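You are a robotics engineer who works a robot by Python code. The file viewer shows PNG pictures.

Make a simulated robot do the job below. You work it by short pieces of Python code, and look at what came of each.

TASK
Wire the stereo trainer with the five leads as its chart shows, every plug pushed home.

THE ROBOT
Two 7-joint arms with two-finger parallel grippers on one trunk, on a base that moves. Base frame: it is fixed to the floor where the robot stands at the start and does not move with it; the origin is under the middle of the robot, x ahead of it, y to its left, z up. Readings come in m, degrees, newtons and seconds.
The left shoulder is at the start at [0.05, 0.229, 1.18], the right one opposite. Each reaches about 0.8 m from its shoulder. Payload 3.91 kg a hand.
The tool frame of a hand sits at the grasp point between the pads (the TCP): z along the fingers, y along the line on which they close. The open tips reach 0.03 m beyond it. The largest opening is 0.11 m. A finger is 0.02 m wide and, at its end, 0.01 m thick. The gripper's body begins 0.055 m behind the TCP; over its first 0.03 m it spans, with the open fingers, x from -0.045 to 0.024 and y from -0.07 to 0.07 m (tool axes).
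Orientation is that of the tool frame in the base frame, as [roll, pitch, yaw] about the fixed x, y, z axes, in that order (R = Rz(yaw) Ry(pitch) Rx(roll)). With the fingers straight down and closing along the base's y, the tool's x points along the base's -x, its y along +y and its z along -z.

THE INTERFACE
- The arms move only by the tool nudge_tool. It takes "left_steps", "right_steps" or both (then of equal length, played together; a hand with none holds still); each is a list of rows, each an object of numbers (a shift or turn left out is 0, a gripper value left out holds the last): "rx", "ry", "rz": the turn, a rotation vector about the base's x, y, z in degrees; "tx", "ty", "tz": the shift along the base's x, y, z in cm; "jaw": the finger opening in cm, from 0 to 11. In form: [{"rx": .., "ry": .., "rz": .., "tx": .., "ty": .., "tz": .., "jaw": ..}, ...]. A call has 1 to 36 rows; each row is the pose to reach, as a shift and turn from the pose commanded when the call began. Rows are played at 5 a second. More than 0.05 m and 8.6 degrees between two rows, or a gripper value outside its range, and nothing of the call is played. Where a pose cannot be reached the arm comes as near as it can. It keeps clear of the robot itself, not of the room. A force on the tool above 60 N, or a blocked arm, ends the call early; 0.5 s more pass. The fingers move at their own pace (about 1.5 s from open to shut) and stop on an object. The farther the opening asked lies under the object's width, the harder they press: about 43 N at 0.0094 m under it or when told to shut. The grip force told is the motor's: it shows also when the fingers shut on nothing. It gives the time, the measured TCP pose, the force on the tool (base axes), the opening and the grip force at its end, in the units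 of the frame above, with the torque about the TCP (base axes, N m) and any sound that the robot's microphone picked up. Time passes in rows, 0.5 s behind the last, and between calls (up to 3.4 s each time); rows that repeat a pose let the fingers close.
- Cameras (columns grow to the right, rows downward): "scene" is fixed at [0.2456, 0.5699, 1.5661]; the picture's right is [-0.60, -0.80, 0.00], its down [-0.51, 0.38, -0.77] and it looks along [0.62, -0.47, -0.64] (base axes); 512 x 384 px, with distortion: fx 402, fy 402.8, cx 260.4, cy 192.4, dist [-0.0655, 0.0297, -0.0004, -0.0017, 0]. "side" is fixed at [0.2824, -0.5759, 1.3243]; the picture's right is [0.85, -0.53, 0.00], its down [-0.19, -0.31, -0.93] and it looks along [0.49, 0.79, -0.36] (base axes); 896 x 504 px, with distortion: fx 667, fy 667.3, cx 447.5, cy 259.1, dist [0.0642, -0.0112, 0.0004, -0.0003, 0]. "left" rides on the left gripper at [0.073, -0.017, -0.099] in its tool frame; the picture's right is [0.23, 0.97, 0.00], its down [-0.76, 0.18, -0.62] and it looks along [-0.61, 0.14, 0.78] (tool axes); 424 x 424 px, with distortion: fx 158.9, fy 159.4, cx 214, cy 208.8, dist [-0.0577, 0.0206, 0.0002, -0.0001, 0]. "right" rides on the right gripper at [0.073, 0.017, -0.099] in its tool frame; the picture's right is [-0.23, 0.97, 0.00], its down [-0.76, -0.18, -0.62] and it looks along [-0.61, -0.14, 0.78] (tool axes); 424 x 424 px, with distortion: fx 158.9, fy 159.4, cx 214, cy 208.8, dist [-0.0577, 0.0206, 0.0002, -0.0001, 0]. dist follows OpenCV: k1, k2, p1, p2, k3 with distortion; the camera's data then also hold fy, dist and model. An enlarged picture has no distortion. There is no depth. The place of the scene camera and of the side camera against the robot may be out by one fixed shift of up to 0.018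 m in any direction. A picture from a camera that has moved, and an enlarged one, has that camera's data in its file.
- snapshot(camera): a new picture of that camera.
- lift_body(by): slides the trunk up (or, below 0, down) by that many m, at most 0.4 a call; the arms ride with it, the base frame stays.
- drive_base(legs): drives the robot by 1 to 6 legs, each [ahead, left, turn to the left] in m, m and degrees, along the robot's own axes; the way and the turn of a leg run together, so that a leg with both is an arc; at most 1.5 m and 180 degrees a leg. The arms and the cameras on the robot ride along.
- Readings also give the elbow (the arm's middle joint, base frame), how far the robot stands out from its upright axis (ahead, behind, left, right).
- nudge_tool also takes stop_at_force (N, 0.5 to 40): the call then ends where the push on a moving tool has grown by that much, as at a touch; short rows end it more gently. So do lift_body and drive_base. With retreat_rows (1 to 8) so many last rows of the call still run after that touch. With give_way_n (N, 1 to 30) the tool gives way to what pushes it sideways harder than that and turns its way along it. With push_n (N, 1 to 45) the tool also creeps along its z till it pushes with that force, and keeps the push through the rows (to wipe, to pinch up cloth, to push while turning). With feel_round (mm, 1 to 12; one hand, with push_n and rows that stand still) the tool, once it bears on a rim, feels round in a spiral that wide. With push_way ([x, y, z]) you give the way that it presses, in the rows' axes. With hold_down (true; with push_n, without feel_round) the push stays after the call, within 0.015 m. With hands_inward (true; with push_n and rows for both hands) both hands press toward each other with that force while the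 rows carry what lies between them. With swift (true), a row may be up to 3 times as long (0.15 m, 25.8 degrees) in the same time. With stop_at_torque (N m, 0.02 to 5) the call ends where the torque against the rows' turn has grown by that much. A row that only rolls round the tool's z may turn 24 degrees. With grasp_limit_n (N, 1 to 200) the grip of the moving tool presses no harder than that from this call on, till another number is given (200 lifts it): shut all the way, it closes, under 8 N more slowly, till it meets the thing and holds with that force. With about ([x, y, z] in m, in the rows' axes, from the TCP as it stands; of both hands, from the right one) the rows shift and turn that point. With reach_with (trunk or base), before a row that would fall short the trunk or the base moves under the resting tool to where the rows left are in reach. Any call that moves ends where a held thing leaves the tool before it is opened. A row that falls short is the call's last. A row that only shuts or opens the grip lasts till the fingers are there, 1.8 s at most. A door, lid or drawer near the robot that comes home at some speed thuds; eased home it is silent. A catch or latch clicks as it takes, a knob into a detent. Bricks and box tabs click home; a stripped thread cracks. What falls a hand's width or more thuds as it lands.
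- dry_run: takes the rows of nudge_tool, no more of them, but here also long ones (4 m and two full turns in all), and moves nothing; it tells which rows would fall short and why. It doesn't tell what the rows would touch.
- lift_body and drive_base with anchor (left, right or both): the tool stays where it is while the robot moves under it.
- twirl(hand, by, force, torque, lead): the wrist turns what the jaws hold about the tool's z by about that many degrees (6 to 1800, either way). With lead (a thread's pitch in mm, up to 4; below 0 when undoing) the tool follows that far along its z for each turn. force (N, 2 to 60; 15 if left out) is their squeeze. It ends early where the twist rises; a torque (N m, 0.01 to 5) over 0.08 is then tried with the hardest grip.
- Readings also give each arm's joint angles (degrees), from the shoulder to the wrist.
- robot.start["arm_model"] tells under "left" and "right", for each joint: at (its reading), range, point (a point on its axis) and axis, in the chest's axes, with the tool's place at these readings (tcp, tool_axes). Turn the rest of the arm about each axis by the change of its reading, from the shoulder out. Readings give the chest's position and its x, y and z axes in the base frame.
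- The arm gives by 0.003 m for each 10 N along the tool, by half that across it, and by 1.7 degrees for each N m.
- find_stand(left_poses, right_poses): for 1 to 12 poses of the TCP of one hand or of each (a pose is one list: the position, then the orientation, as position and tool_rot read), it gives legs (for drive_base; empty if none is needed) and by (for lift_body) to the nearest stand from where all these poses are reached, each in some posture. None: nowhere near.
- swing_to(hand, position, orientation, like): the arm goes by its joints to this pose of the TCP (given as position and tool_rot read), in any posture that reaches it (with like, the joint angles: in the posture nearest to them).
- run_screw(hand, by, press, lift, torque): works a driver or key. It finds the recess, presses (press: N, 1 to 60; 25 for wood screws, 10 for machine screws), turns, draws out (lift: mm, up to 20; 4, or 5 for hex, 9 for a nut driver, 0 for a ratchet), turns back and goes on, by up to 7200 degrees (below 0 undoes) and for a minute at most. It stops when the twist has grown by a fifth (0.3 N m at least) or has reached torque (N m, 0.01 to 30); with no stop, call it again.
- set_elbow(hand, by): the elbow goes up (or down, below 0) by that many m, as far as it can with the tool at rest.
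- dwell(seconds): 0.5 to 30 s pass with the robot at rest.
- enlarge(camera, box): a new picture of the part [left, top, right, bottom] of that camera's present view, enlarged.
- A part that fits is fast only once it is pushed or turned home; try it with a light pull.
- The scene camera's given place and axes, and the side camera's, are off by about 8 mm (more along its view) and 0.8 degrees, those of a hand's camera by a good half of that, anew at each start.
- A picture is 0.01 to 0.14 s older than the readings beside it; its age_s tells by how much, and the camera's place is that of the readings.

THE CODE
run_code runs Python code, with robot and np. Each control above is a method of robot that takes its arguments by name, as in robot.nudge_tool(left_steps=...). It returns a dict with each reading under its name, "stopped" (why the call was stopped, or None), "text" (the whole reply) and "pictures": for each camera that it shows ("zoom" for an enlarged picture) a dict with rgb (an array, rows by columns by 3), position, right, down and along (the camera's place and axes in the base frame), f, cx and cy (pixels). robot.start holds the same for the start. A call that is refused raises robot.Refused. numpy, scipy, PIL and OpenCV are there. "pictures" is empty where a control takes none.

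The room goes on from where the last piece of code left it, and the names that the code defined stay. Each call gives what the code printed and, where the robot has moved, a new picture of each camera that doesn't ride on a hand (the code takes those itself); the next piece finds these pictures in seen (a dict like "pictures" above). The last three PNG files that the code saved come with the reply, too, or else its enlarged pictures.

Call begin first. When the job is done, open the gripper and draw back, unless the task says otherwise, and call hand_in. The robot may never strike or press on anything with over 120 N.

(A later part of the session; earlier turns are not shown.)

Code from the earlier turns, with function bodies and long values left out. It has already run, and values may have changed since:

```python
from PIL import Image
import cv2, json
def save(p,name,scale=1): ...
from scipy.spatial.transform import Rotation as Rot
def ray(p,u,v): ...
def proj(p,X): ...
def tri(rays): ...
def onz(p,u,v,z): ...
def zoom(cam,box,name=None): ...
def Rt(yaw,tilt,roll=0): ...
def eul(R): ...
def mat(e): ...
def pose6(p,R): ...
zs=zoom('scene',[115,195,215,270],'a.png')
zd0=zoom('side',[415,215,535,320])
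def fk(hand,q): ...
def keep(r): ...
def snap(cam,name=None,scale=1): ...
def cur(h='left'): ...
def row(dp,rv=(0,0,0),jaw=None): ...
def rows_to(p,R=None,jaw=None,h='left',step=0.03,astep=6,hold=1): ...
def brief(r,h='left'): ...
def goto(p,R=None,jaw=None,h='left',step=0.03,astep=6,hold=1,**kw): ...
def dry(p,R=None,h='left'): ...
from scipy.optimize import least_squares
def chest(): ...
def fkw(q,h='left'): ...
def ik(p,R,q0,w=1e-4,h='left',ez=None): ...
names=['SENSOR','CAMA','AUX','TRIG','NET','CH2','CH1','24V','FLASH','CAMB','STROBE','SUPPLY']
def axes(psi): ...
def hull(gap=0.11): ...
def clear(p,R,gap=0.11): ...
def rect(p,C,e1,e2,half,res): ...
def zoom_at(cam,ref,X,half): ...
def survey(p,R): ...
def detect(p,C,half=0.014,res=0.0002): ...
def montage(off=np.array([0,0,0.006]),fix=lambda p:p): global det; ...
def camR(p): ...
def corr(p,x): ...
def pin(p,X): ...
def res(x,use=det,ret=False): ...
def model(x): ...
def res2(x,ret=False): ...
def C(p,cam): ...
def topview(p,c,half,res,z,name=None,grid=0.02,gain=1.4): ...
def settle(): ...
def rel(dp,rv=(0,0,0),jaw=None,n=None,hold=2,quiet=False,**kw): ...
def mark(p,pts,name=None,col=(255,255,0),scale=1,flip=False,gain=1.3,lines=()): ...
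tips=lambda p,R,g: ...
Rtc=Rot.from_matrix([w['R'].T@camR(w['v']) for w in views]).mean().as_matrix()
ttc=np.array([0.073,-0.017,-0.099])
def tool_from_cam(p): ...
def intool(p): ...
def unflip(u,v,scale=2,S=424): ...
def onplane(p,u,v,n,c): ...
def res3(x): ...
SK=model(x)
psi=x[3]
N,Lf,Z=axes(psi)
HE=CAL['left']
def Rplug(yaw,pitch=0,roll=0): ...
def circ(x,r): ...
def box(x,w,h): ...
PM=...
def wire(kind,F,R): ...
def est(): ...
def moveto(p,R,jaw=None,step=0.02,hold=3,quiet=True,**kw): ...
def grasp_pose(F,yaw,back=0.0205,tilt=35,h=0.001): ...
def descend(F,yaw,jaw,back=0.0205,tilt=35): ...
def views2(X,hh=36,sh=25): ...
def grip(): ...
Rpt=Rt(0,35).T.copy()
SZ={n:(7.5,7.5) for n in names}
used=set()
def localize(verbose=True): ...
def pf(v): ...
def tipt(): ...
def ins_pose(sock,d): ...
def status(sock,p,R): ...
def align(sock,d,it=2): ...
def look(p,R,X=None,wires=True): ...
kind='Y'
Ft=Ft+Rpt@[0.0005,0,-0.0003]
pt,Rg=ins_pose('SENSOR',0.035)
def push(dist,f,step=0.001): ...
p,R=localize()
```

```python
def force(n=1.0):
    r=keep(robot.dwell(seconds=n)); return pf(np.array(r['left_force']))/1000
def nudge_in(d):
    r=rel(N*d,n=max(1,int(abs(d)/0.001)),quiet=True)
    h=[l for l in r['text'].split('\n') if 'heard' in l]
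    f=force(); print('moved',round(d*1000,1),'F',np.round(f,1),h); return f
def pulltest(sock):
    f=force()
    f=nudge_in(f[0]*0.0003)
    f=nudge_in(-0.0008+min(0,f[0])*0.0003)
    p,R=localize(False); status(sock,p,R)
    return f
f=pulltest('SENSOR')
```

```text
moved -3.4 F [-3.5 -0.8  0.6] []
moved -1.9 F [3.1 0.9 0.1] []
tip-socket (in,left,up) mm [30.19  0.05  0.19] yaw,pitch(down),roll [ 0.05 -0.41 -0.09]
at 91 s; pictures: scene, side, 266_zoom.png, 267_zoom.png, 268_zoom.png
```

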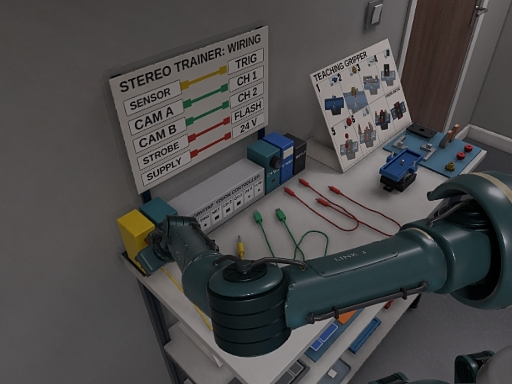

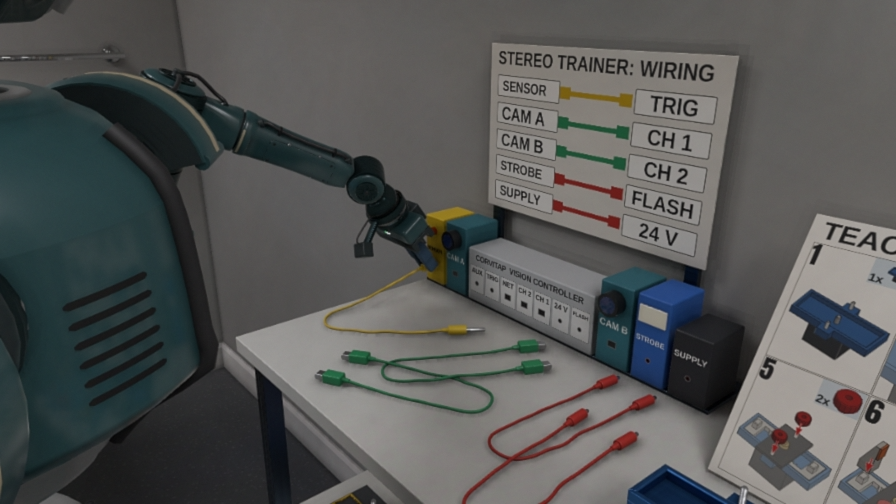

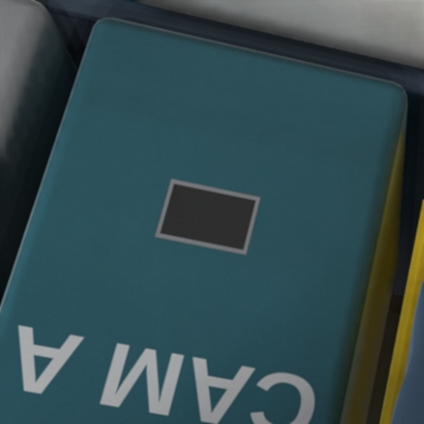

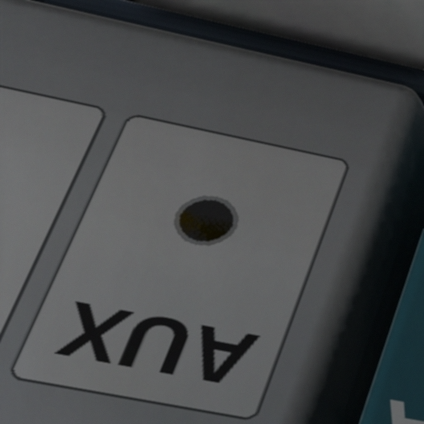

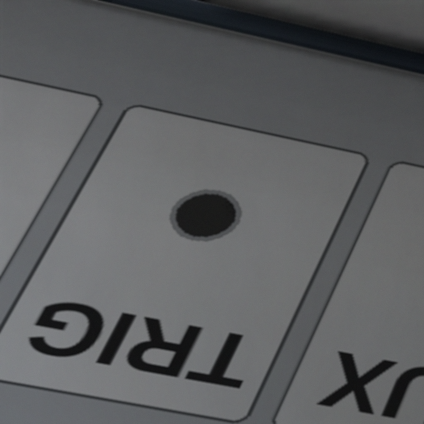

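```python
def release(sock,jaw):
    f=force(); nudge_in(max(0,f[0])*0.0003+0.0008)
    r=rel([0,0,0],jaw=jaw,n=1,hold=3)
    p,R=cur()
    rel(-R[:,2]*0.02-N*0.003,n=5,hold=0,quiet=True,stop_at_force=6)
    r=rel(-R[:,2]*0.02+Z*0.025-N*0.02,n=4)
    used.add(sock)
release('SENSOR',2.4)
from scipy.optimize import minimize
def colmask(rgb,kind):
    f=rgb.astype(np.float32)+1; r,g,b=f[...,0],f[...,1],f[...,2]; s=r+g+b
    if kind=='Y': m=(np.minimum(r,g)-b)/s/0.22
    elif kind=='R': m=(r-np.maximum(g,b))/s/0.30
    else: m=(g-np.maximum(r,b*1.08))/s/0.12
    m=np.clip(m*1.25-0.125,0,1)
    fin=cv2.dilate((((b-r)/s>0.07)&(b>g*1.1)).astype(np.uint8),np.ones((3,3),np.uint8))
    return m,1-fin.astype(np.float32)
def parts(kind):
    m=PM[kind]; L=m['L']
    body=np.r_[box(-L,m['w'],m['h']),box(0,m['w'],m['h'])] if kind=='G' else np.r_[circ(-L,m['r']),circ(0,m['r'])]
    return [body,np.r_[circ(-L,m.get('s1',0.004)),circ(-L-m.get('sl',0.010),m.get('s2',0.0028))],np.r_[circ(-L-0.01,0.0018),circ(-L-0.02,0.0018)]]
def render(p,kind,F,R):
    H,W=p['rgb'].shape[:2]; M=np.zeros((H,W),np.uint8)
    for P_ in parts(kind):
        uv=proj(p,F+P_@R.T).astype(np.float32)
        cv2.fillConvexPoly(M,np.round(cv2.convexHull(uv)*16).astype(np.int32),255,cv2.LINE_AA,4)
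    return M.astype(np.float32)/255
def fit(pics,kind,F,R,sig,rounds=2):
    # sig: prior sd for shifts along the plug's axes (m) and turns about them (deg); 0 = fixed
    sig=np.array(sig,float); idx=np.nonzero(sig)[0]; unit=np.array([.001]*3+[1.5]*3)
    ms=[colmask(p['rgb'],kind) for p in pics]
    def pose(y):
        x=np.zeros(6); x[idx]=y*unit[idx]; c=np.array([-PM[kind]['L']/2,0,0])
        R2=R@Rot.from_rotvec(x[3:],degrees=True).as_matrix()
        return F+R@(x[:3]+c)-R2@c,R2,x
    y=np.zeros(len(idx))
    for k in range(rounds):
        Fk,Rk,_=pose(y); ks=81 if k==0 else 21
        rois=[cv2.dilate((render(p,kind,Fk,Rk)>0).astype(np.uint8),np.ones((ks,ks),np.uint8))*m[1] for p,m in zip(pics,ms)]
        def cost(y):
            F2,R2,x=pose(y)
            return sum((((render(p,kind,F2,R2)-m[0])**2)*w).sum() for p,m,w in zip(pics,ms,rois))/30+((x[idx]/sig[idx])**2).sum()
        s=minimize(cost,y,method='Nelder-Mead',options=dict(initial_simplex=np.vstack([y,y+np.eye(len(y))*(2 if k==0 else .5)]),xatol=0.02,fatol=0.05,maxfev=500)); y=s.x
    F2,R2,x=pose(y); print('fit cost',round(s.fun,1),'shift',np.round(x[:3]*1000,2),'turn',np.round(x[3:],2))
    return F2,R2
def yawof(R): return np.degrees(np.arctan2(R[1,0],R[0,0]))
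def hover(F,yaw,jaw=3.6,up=0.04,tilt=35):
    pg,R=grasp_pose(F,yaw,tilt=tilt); moveto(pg+[0,0,up],R,jaw)
def find(kind,F,yaw,side=True):
    p,R,hv=est()
    a,b=views2(F-Rplug(yaw)@[0.012,0,0],45,30); a=C(a,'left'); b=C(b,'side')
    F,Rp=fit([a,b] if side else [a],kind,np.array(F),Rplug(yaw),[.01,.01,.001 if side else 0,0,0,15],3)
    print('F',F,'yaw',yawof(Rp))
    mark(a,[],'a.png',scale=2,flip=True,lines=wire(kind,F,Rp)); mark(b,[],'b.png',lines=wire(kind,F,Rp))
    return F,yawof(Rp)
sv=snap('side'); zc=zoom_at('side',C(sv,'side'),SK['SENSOR'],25); mark(zc,[],'c.png')
hover(np.array([0.812,0.2,0.8575]),-20,up=0.06)
hover(np.array([0.812,0.2,0.8575]),-20)
F,yaw=find('Y',np.array([0.812,0.2,0.8575]),-20)
```

```text
moved 1.6 F [ 0.1 -0.   1.8] []
t 94.9 p [0.8414, 0.3903, 0.9126] rot [-179.9, 35.4, -172.3] F [0.8, 0.2, -0.3] T [-0.03, -0.01, 0.02] gap 0.0241 gf 0.1 stopped None
   >> left joints allow a turn about the tool's z of: [210.0, -140.0]
t 97.6 p [0.7952, 0.3868, 0.9711] rot [-179.9, 35.4, -172.3] F [-0.1, -0.4, 0.0] T [-0.02, 0.0, -0.03] gap 0.0241 gf 0.1 stopped None
   >> left joints allow a turn about the tool's z of: [210.0, -140.0]
fit cost 72.5 shift [-0.34  2.22 -0.64] turn [  0.     0.   -10.07]
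F [0.8114 0.2    0.8569] yaw -30.073273848372356
at 103 s; pictures: scene, side, c.png, a.png, b.png
```

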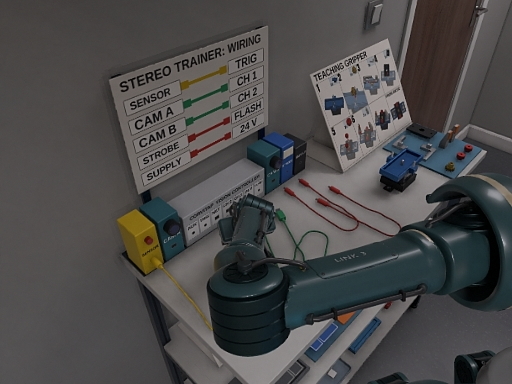

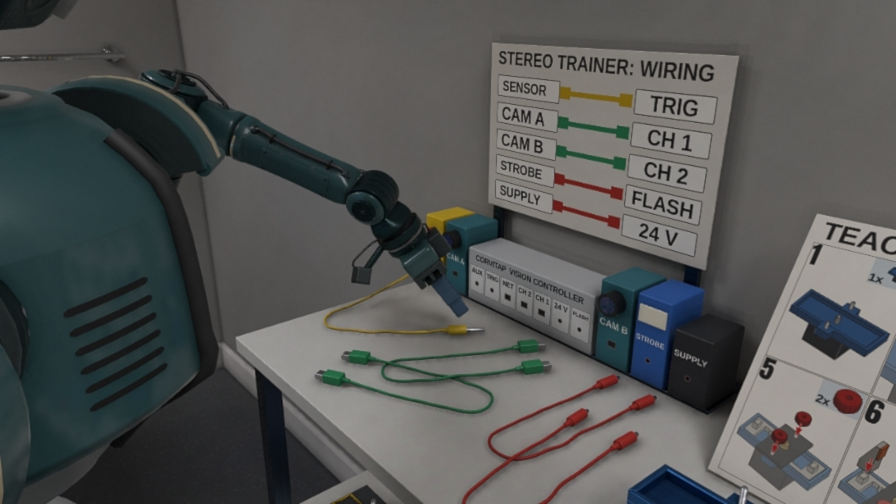

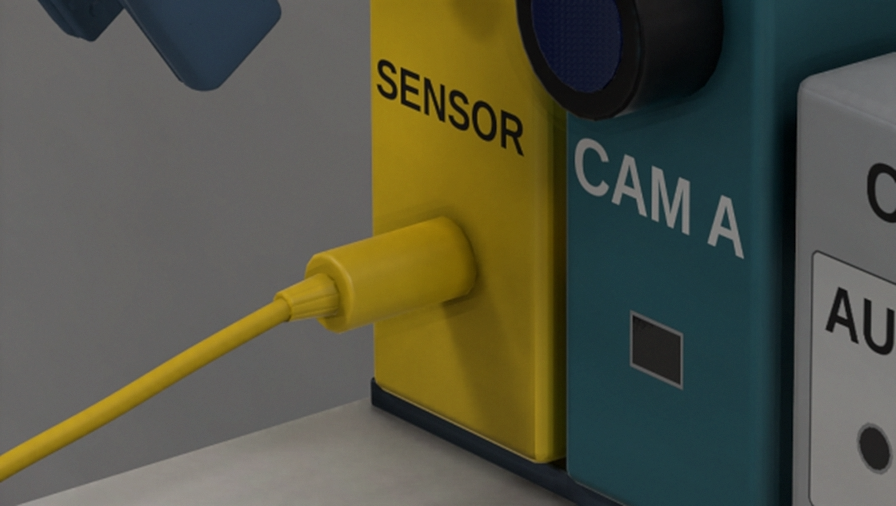

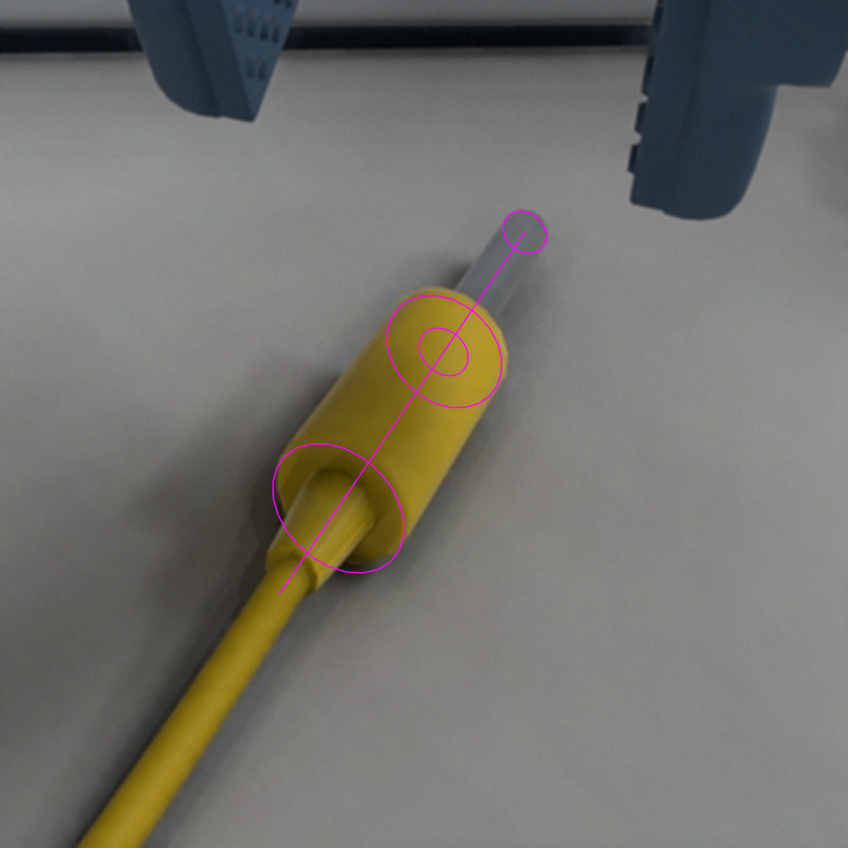

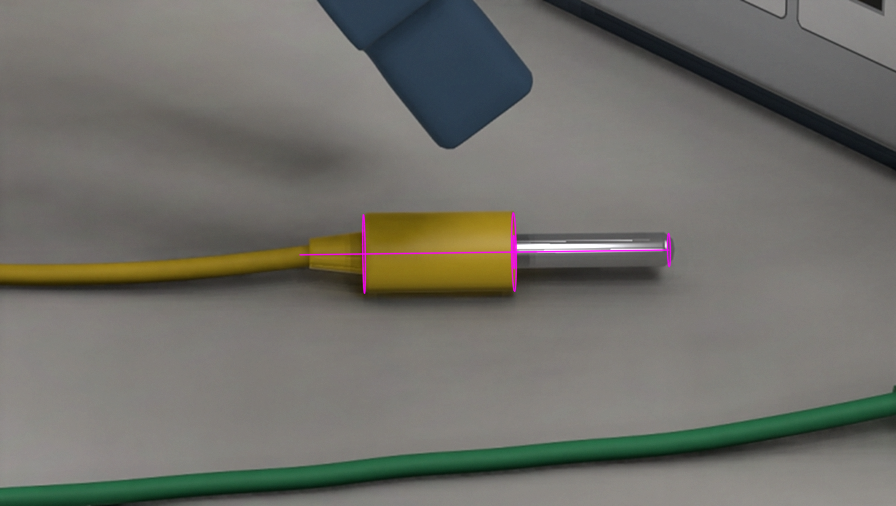

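```python
PM['Y']['pl']=0.030
def sidetool(b,p,R):
    q=dict(b); q['position']=R.T@(b['position']-p)
    for k in('right','down','along'): q[k]=R.T@b[k]
    return q
def pick(kind_,F,yaw,jaw=3.2,back=0.0205,tilt=35,lift=0.035):
    global kind,Ft,Rpt
    kind=kind_
    p,R=descend(F,yaw,jaw,back,tilt)
    a,b=views2(F)
    Ft,Rpt=fit([intool(a)],kind,R.T@(F-p),R.T@Rplug(yaw),[.001,.003,.0005,0,0,3])
    c=Ft-Rpt@[0.016,0,0]; print('off centre mm',round(c[1]*1000,2))
    if abs(c[1])>0.0005: rel(R@[0,c[1],0],n=1,quiet=True)
    grip()
    p,R,_=est(); Ft=R.T@(F-p); Ft[1]=0; Rpt=Rt(0,tilt).T.copy()
    rel([0,0,lift],n=6,quiet=True)
def inhand(sig=None):
    global Ft,Rpt
    p,R=localize()
    a,b=views2(p+R@Ft); a=intool(a); b=sidetool(C(b,'side'),p,R)
    Ft,Rpt=fit([a,b],kind,Ft,Rpt,sig or [.001,.0002,.001,0,3,0.5])
    e=Rot.from_matrix(Rt(0,35)@Rpt).as_euler('ZYX',degrees=True); print('Ft',Ft,'ypr vs nominal',np.round(e,2),'finger front behind face mm',np.round((Ft-[-.01,0,.03])@Rpt[:,0]*1000,1))
    mark(a,[],'a.png',scale=2,flip=True,lines=wire(kind,Ft,Rpt)); mark(b,[],'b.png',lines=wire(kind,Ft,Rpt))
pick('Y',F,yaw)
inhand()
```

```text
err [0.3535 1.2025 0.4401]
t 109.2 p [0.7862, 0.2141, 0.8806] rot [-180.0, 34.7, 149.6] F [0.0, 0.0, 0.8] T [-0.02, -0.02, 0.01] gap 0.0323 gf 0.0 stopped stopped in row 7 (left hand): the force on the tool changed by as much as was asked; the commanded pose now lies on the row's line, as far along as the tool got
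   >> left joints allow a turn about the tool's z of: [190.0, -150.0]
   >> stopped in row 7 (left hand): the force on the tool changed by as much as was asked; the commanded pose now lies on the row's line, as far along as the tool got
corner [0.792  0.2088 0.8504] want [0.7935 0.2103 0.8509]
fit cost 52.2 shift [-2.54 -2.31 -0.32] turn [ 0.    0.   -0.32]
off centre mm -0.22
t 112.0 p [0.7845, 0.2131, 0.8794] rot [-180.0, 34.7, 149.6] F [-0.7, -0.3, -0.7] T [0.01, 0.01, 0.0] gap 0.013 gf 43.2 stopped None
   >> left joints allow a turn about the tool's z of: [190.0, -150.0]
loc ['TRIG', 'AUX', 'CH2', 'CAMA', '24V'] shift mm [ 0.4 -0.1  0.4] res 0.08
fit cost 71.3 shift [-1.18 -0.   -0.94] turn [ 0.   -1.7  -0.11]
Ft [-0.0098 -0.      0.0366] ypr vs nominal [-0.11 -1.7   0.  ] finger front behind face mm 3.4
at 115 s; pictures: scene, side, a.png, b.png
```

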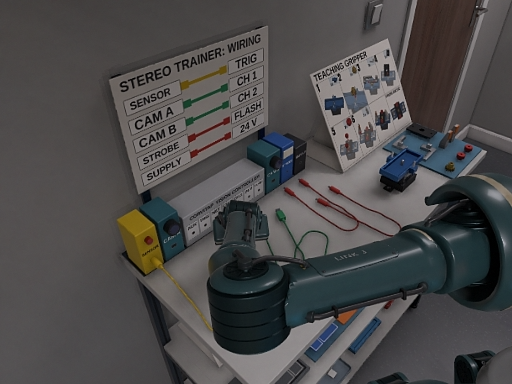

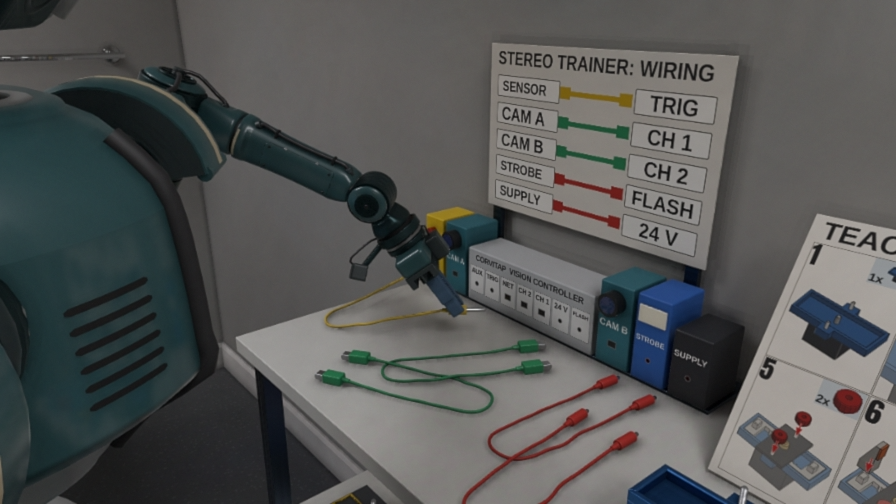

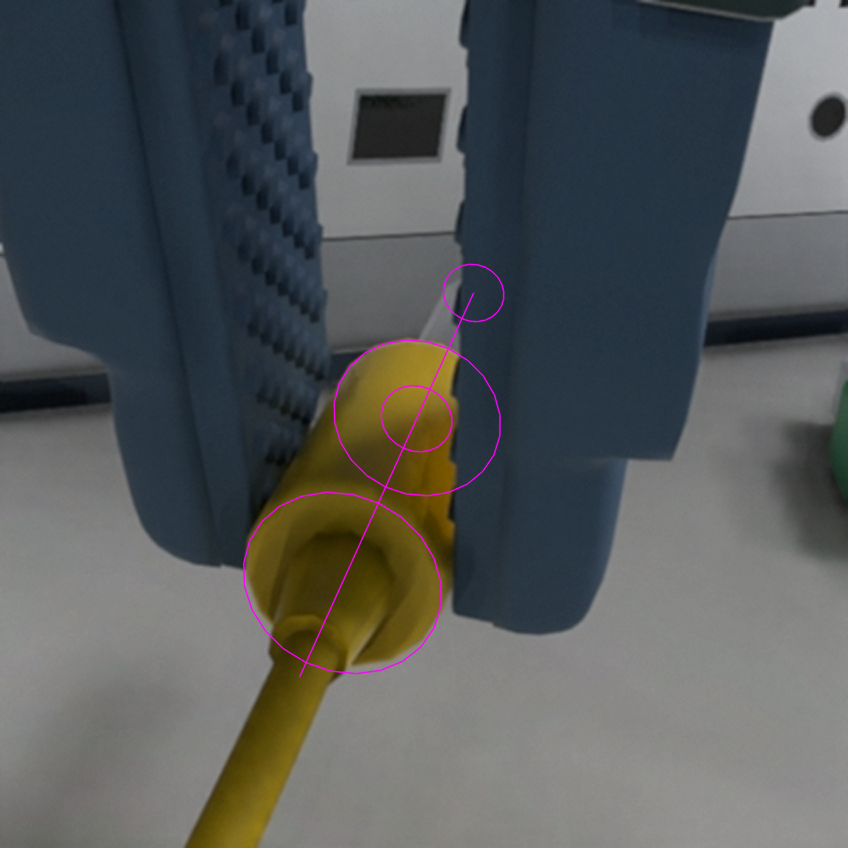

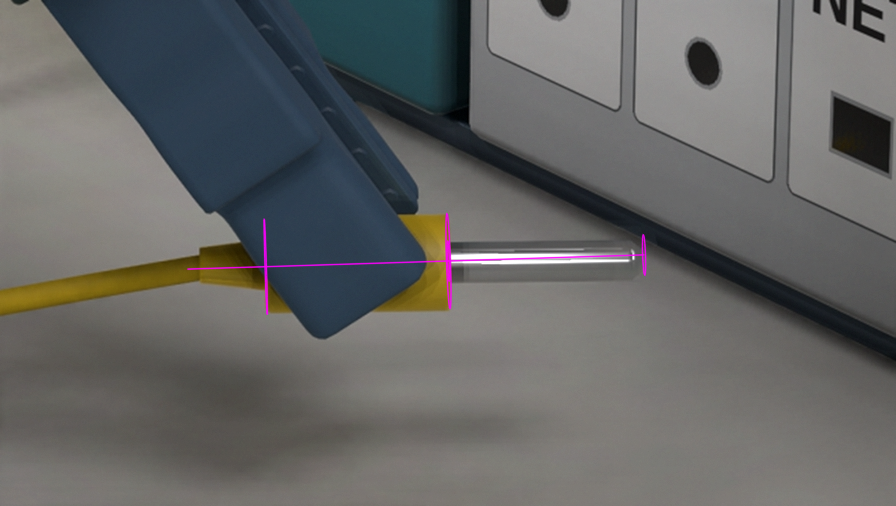

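```python
Rpt=Rt(0,35).T.copy()
inhand([.001,.0002,.001,0,0,0])
Image.open('b.png').save('c.png')
def approach(sock,d=0.03,up=0.004):
    pt,Rg=ins_pose(sock,d); moveto(pt+[0,0,up],Rg,step=0.015)
approach('TRIG')
p,R=align('TRIG',0.004)
a,b=look(p,R)
```

```text
loc ['TRIG', 'AUX', 'CH2', 'CAMA', '24V'] shift mm [ 0.39 -0.05  0.41] res 0.09
fit cost 72.9 shift [-0.01 -0.05 -0.38] turn [0. 0. 0.]
Ft [-0.0095 -0.0001  0.0369] ypr vs nominal [0. 0. 0.] finger front behind face mm 3.6
loc ['NET', 'CH2', 'CAMA', 'CH1', '24V'] shift mm [ 0.46 -0.2   1.02] res 0.07
tip-socket (in,left,up) mm [-29.59   0.27   5.01] yaw,pitch(down),roll [-0.27 -0.13 -0.12]
loc ['NET', 'CH2', 'CAMA', 'CH1', '24V'] shift mm [ 0.55 -0.06 -0.54] res 0.07
tip-socket (in,left,up) mm [-3.62  0.71 -0.12] yaw,pitch(down),roll [ 0.26 -0.08 -0.07]
loc ['NET', 'CH2', 'CAMA', 'CH1', '24V'] shift mm [-0.15 -0.11 -0.24] res 0.04
tip-socket (in,left,up) mm [-4.26  0.    0.62] yaw,pitch(down),roll [0.21 0.24 0.28]
at 123 s; pictures: scene, side, c.png, a.png, b.png
```

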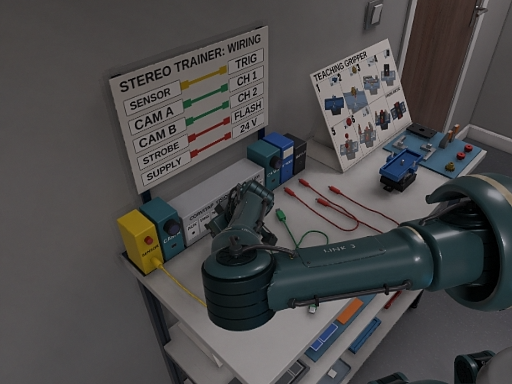

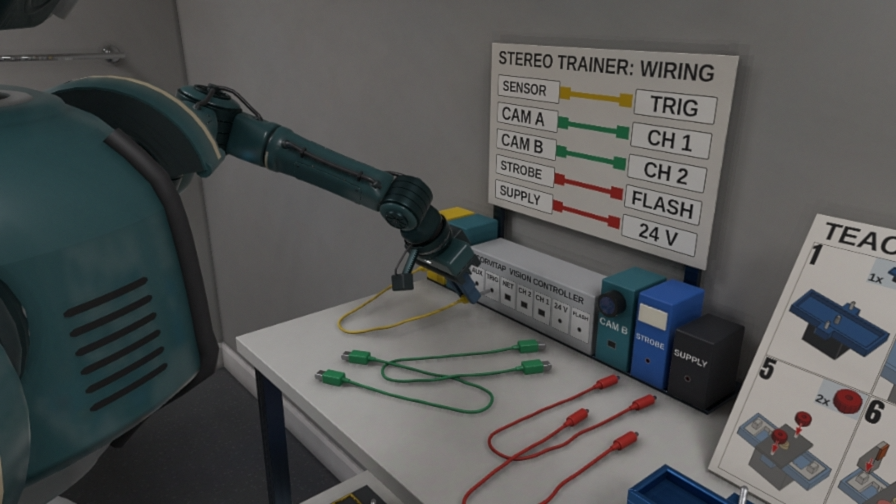

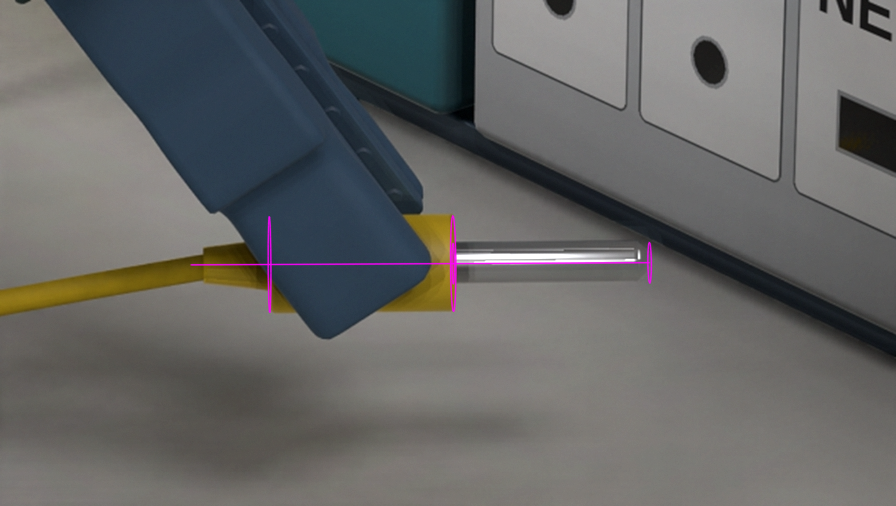

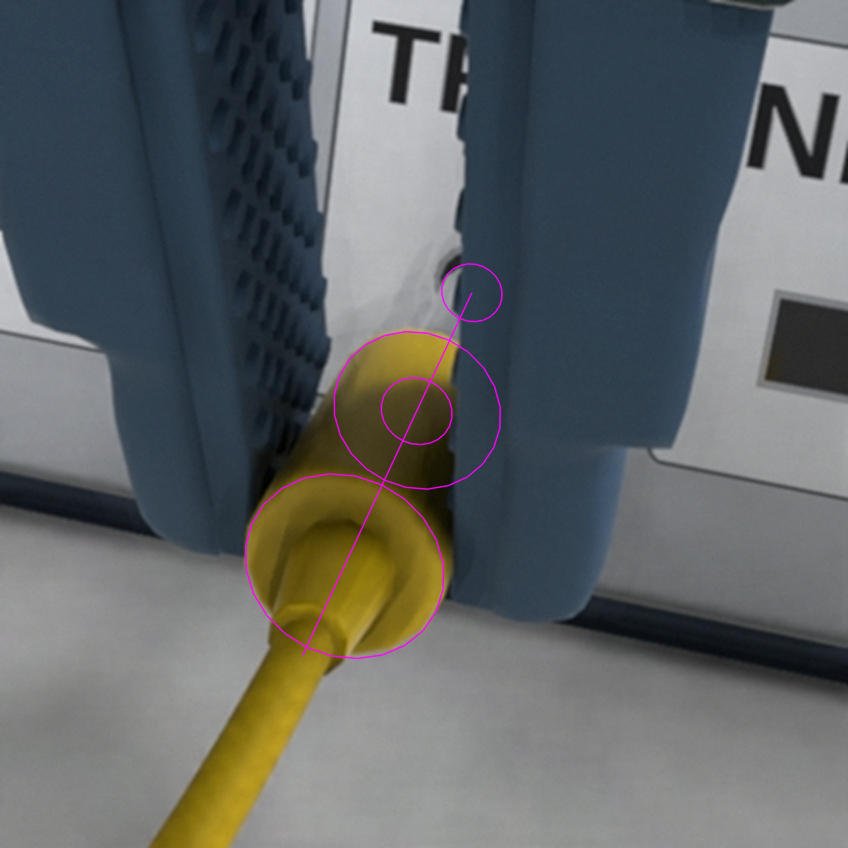

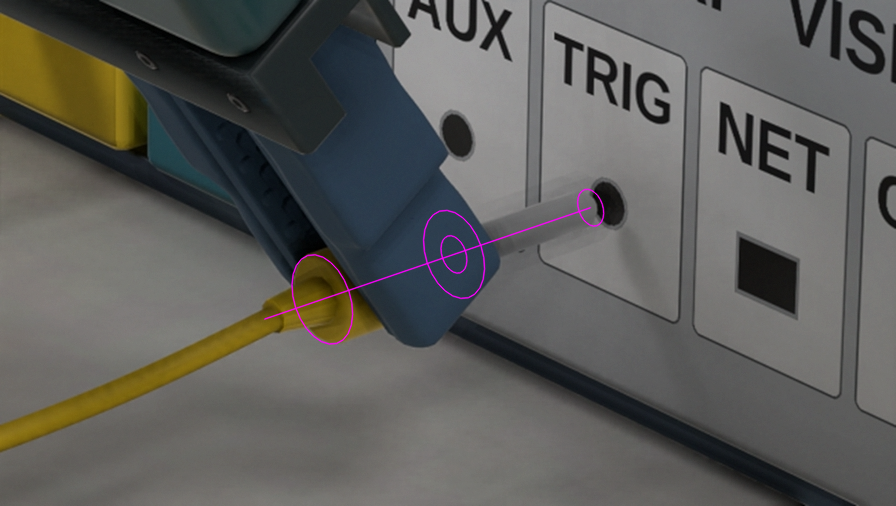

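```python
rel(-Z*0.0007,n=1,quiet=True)
st=push(0.014,5)
p,R=localize(); status('TRIG',p,R)
if st is None:
    push(0.0245,14)
    p,R=localize(); status('TRIG',p,R)
a,b=look(p,R)
```

```text
push 0.014 5 | None | F [ 0.0991 -0.0132 -1.5   ] [-0.4956  0.066  -0.9   ] T [-0.05, 0.08, 0.0] [] []
loc ['NET', 'CH2', 'CAMA', 'CH1', '24V'] shift mm [ 0.09 -0.31  0.27] res 0.05
tip-socket (in,left,up) mm [ 7.91  0.19 -0.09] yaw,pitch(down),roll [0.25 0.42 0.28]
push 0.0245 14 | None | F [-7.9893 -0.1472  1.9   ] [-8.3066  0.5003  1.3   ] T [0.0, 0.1, 0.0] ['heard: snap'] []
loc ['NET', 'CH2', 'CAMA', 'CH1', '24V'] shift mm [0.1  0.01 0.23] res 0.05
tip-socket (in,left,up) mm [29.54  0.05 -0.41] yaw,pitch(down),roll [0.3  0.65 0.36]
at 134 s; pictures: scene, side, a.png, b.png
```

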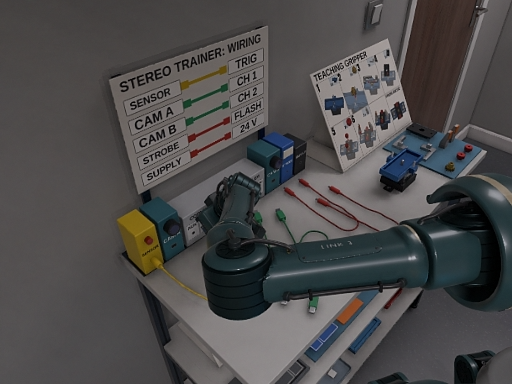

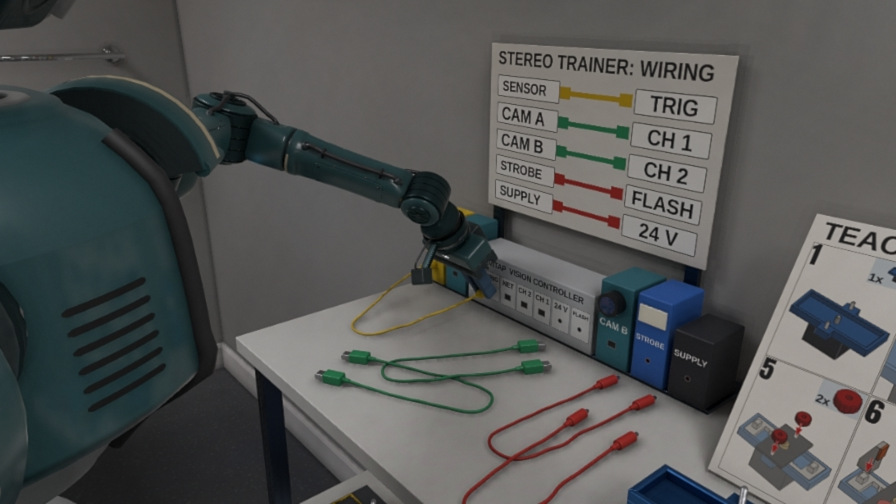

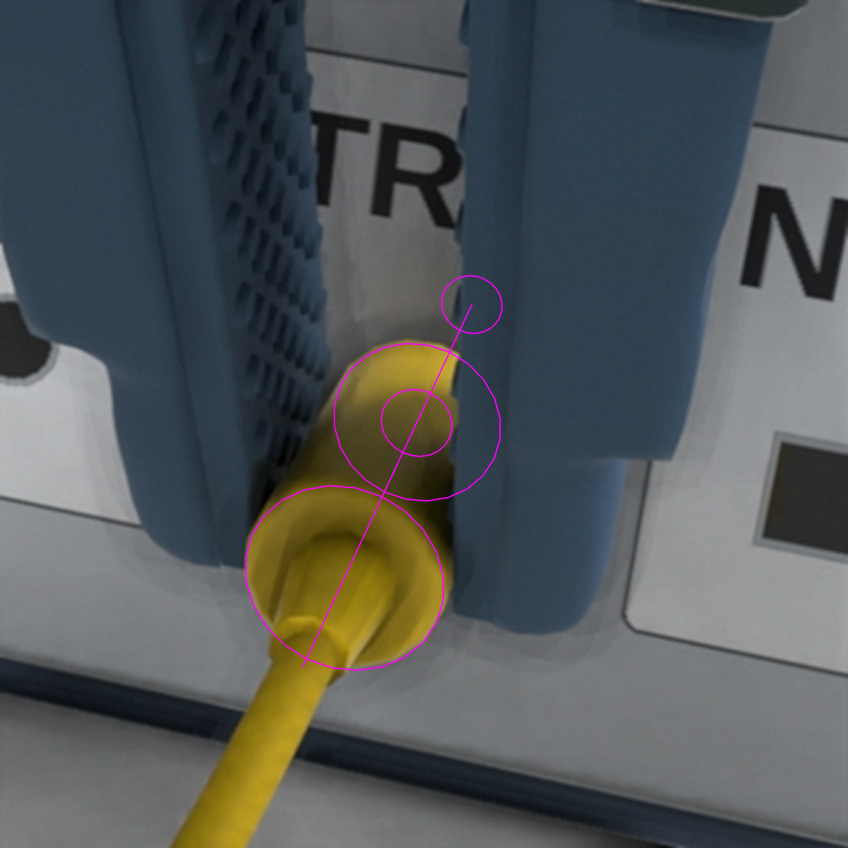

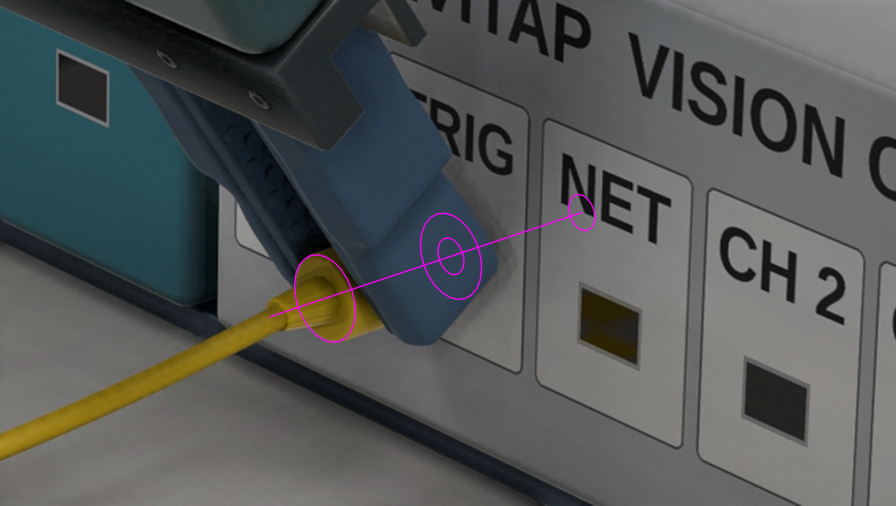

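```python
f=pulltest('TRIG')
release('TRIG',2.4)
sv=snap('side'); zc=zoom_at('side',C(sv,'side'),SK['AUX']+[0,0.02,0.01],45); mark(zc,[],'c.png')
F0=np.array([0.874,0.099,0.857])
hover(F0,-18,jaw=4,up=0.06); hover(F0,-18,jaw=4)
F,yaw=find('G',F0,-18)
```

```text
moved -2.6 F [-3.7 -0.2 -0.1] []
moved -1.9 F [ 4.  -0.5 -2.3] []
tip-socket (in,left,up) mm [29.51  0.05 -0.25] yaw,pitch(down),roll [0.24 0.2  0.29]
moved 2.0 F [-2.1  2.  -1.8] []
t 143.0 p [0.8619, 0.2389, 0.9154] rot [180.0, 34.9, -172.6] F [0.2, 0.2, 0.1] T [0.02, 0.01, 0.0] gap 0.0244 gf 0.1 stopped None
   >> left joints allow a turn about the tool's z of: [230.0, -100.0]
t 145.8 p [0.8182, 0.2344, 0.9707] rot [179.9, 34.9, -172.6] F [-0.6, -0.5, 0.6] T [-0.01, 0.01, -0.01] gap 0.0244 gf 0.0 stopped None
   >> left joints allow a turn about the tool's z of: [230.0, -110.0]
fit cost 202.1 shift [-3.08  4.13 -0.92] turn [ 0.    0.   -1.31]
F [0.8722 0.1036 0.8561] yaw -19.31074601651139
at 151 s; pictures: scene, side, c.png, a.png, b.png
```

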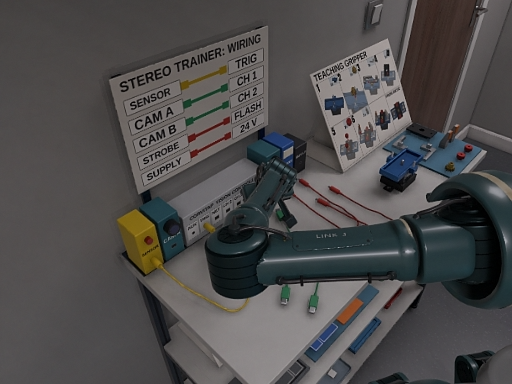

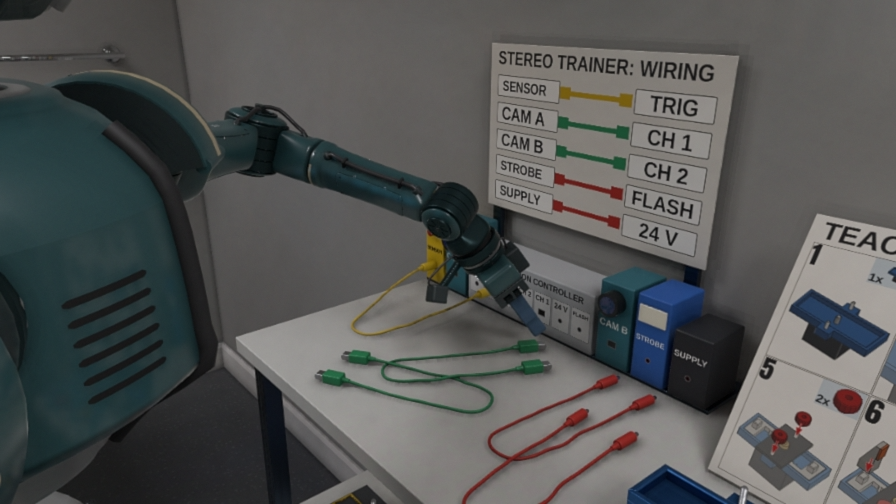

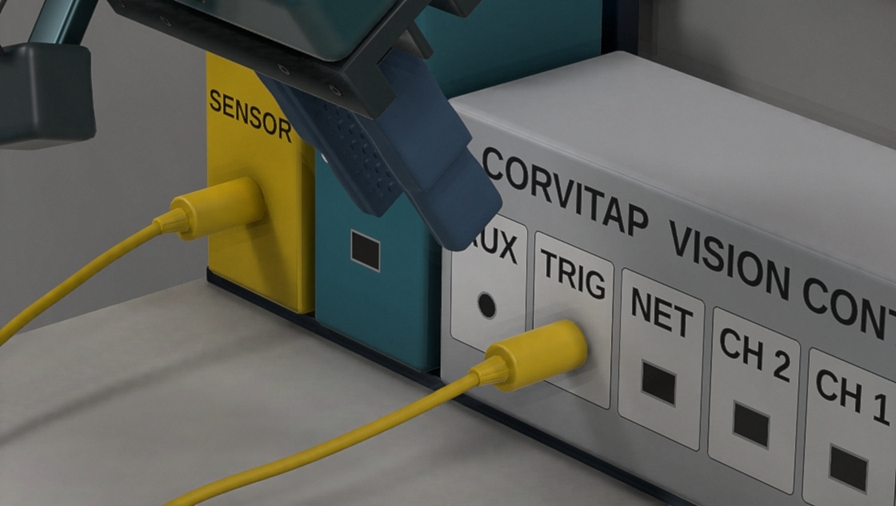

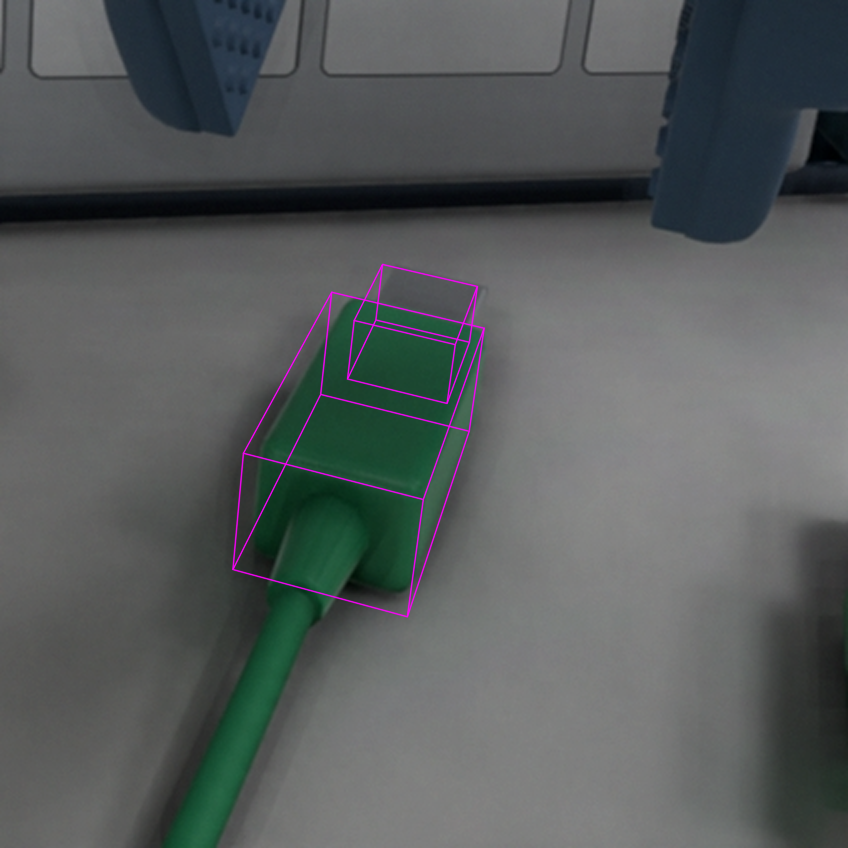

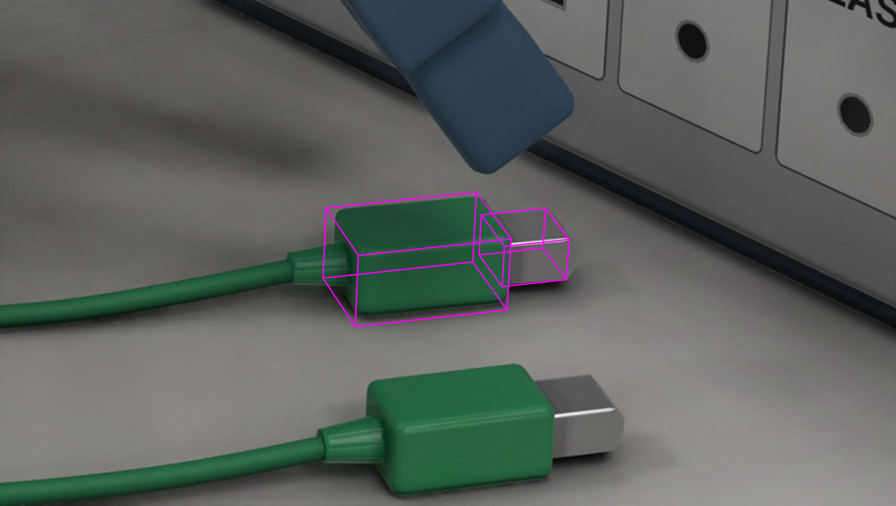

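```python
PM['G'].update(w=0.008,h=0.0065,L=0.028,pl=0.014,pw=0.006,ph=0.004,s1=0.0038)
_parts=parts
def parts(kind):
    P_=_parts(kind)
    if kind=='G':
        m=PM['G'];e=0.0012; out=[]
        for sx,x in((1,0),(-1,-m['L'])):
            for sy in(1,-1):
                for sz in(1,-1):
                    c=np.array([x-sx*e,sy*(m['w']-e),sz*(m['h']-e)])
                    for d in[(1,0,0),(0,1,0),(0,0,1),(.7,.7,0),(.7,0,.7),(0,.7,.7),(.58,.58,.58)]: out.append(c+e*np.array(d)*[sx,sy,sz])
        P_[0]=np.array(out)
    return P_
F,yaw=find('G',F,yaw)
zA,zB=C(zd0,'side'),C(zs,'scene')
X,e=tri([ray(zA,314,126),ray(zB,308,174)]); print('lens centre',pf(X-SK['CAMA']),e)
d=(X-SK['CAMA'])@N
for uv in[(314,171),(310,81)]: print(pf(onplane(zA,*uv,N,X@N)-SK['CAMA']))
X,e=tri([ray(zA,232,80),ray(zB,181,238)]); print('button',pf(X-SK['SENSOR']),e)
```

```text
fit cost 60.7 shift [ 0.46 -0.67  0.65] turn [ 0.    0.   -0.97]
F [0.8724 0.1026 0.8567] yaw -20.2817208928904
lens centre [-18.7   -0.48  64.62] [0.00013712216874589691, 0.00013712216874560757]
[-18.7   -0.39  47.54]
[-18.7    1.92  80.66]
button [-10.05   0.16  64.26] [0.0004701611056686625, 0.000470161105668784]
at 151 s; pictures: scene, side, a.png, b.png
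```

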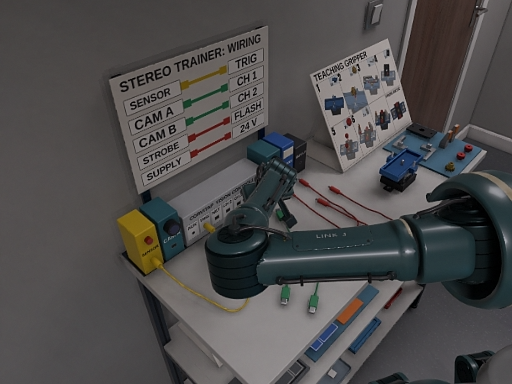

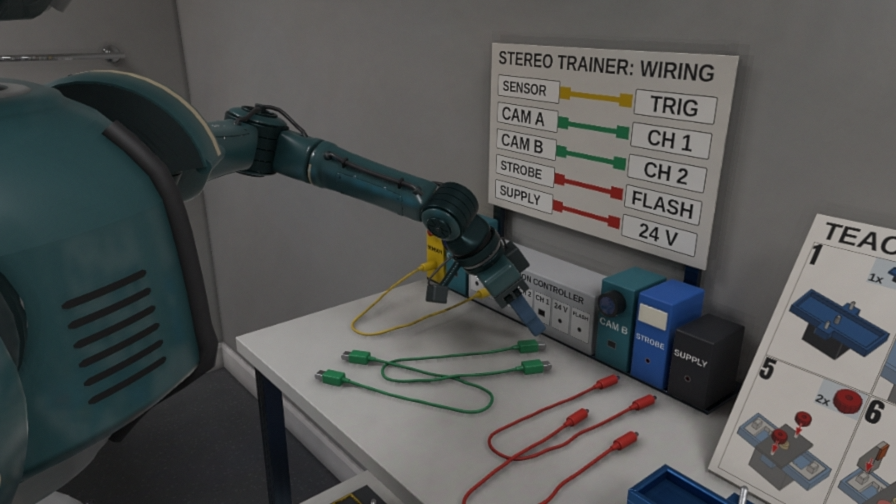

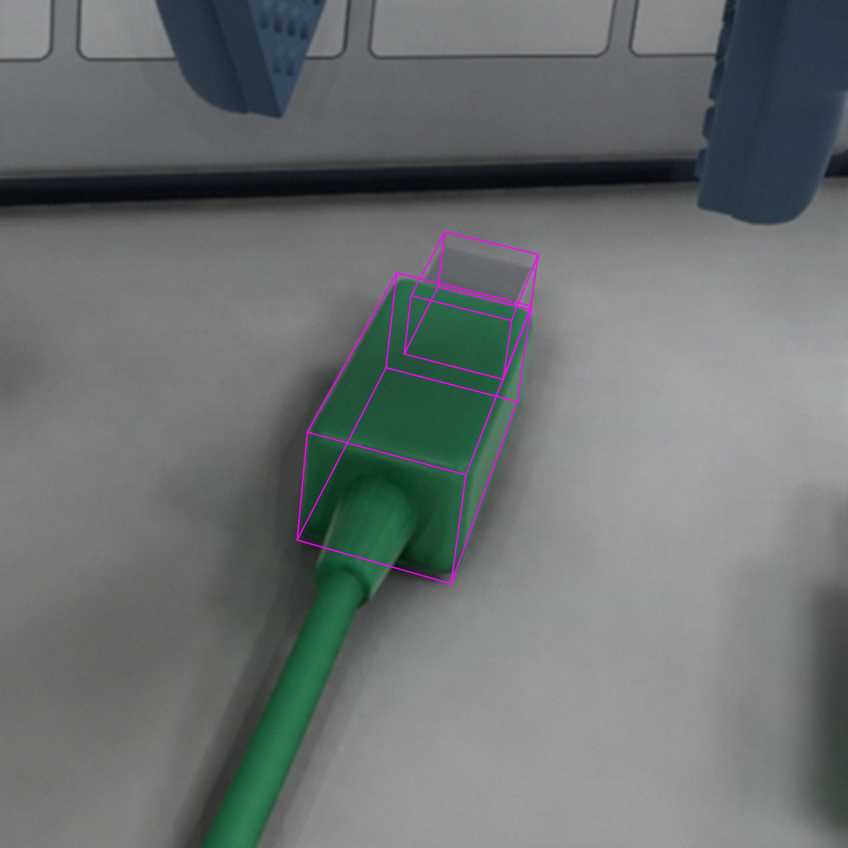

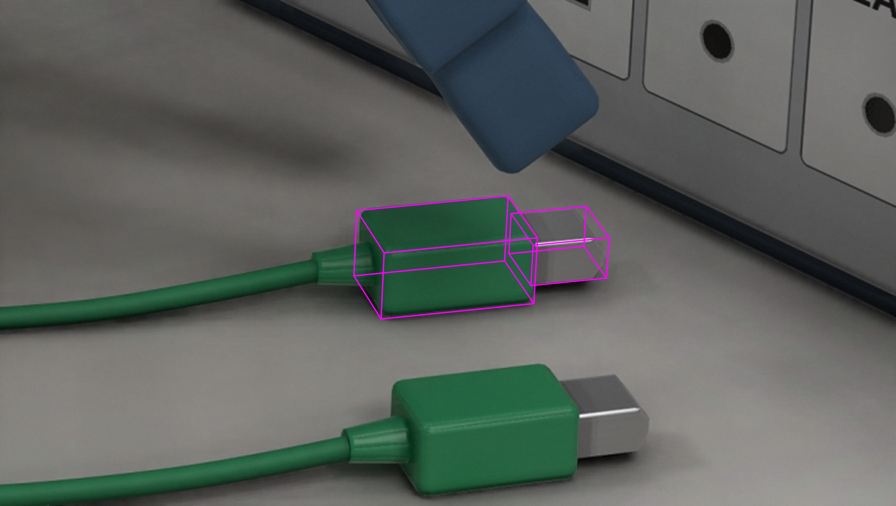

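```python
pick('G',F,yaw,jaw=3.4)
inhand([.001,.0002,.001,0,0,0])
```

```text
err [-0.239  -0.8312 -1.0466]
t 157.5 p [0.8444, 0.1132, 0.8792] rot [-179.8, 35.2, 159.6] F [-0.3, -0.4, 0.3] T [0.02, -0.04, -0.03] gap 0.034 gf 0.1 stopped stopped in row 8 (left hand): the force on the tool changed by as much as was asked; the commanded pose now lies on the row's line, as far along as the tool got
   >> left joints allow a turn about the tool's z of: [220.0, -130.0]
   >> stopped in row 8 (left hand): the force on the tool changed by as much as was asked; the commanded pose now lies on the row's line, as far along as the tool got
corner [0.8522 0.11   0.8516] want [0.8532 0.1095 0.851 ]
fit cost 36.2 shift [-0.9  -0.99  0.26] turn [0.   0.   0.07]
off centre mm -0.94
t 161.1 p [0.8429, 0.1125, 0.8801] rot [-179.7, 35.2, 159.6] F [0.3, 0.2, -0.1] T [-0.01, 0.0, 0.03] gap 0.0155 gf 42.9 stopped None
   >> left joints allow a turn about the tool's z of: [220.0, -130.0]
loc ['CH2', 'NET', 'CAMB'] shift mm [0.46 0.11 0.99] res 0.03
fit cost 94.4 shift [-0.98 -0.05  0.12] turn [0. 0. 0.]
Ft [-0.0107 -0.      0.0369] ypr vs nominal [0. 0. 0.] finger front behind face mm 4.5
at 164 s; pictures: scene, side, a.png, b.png
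```

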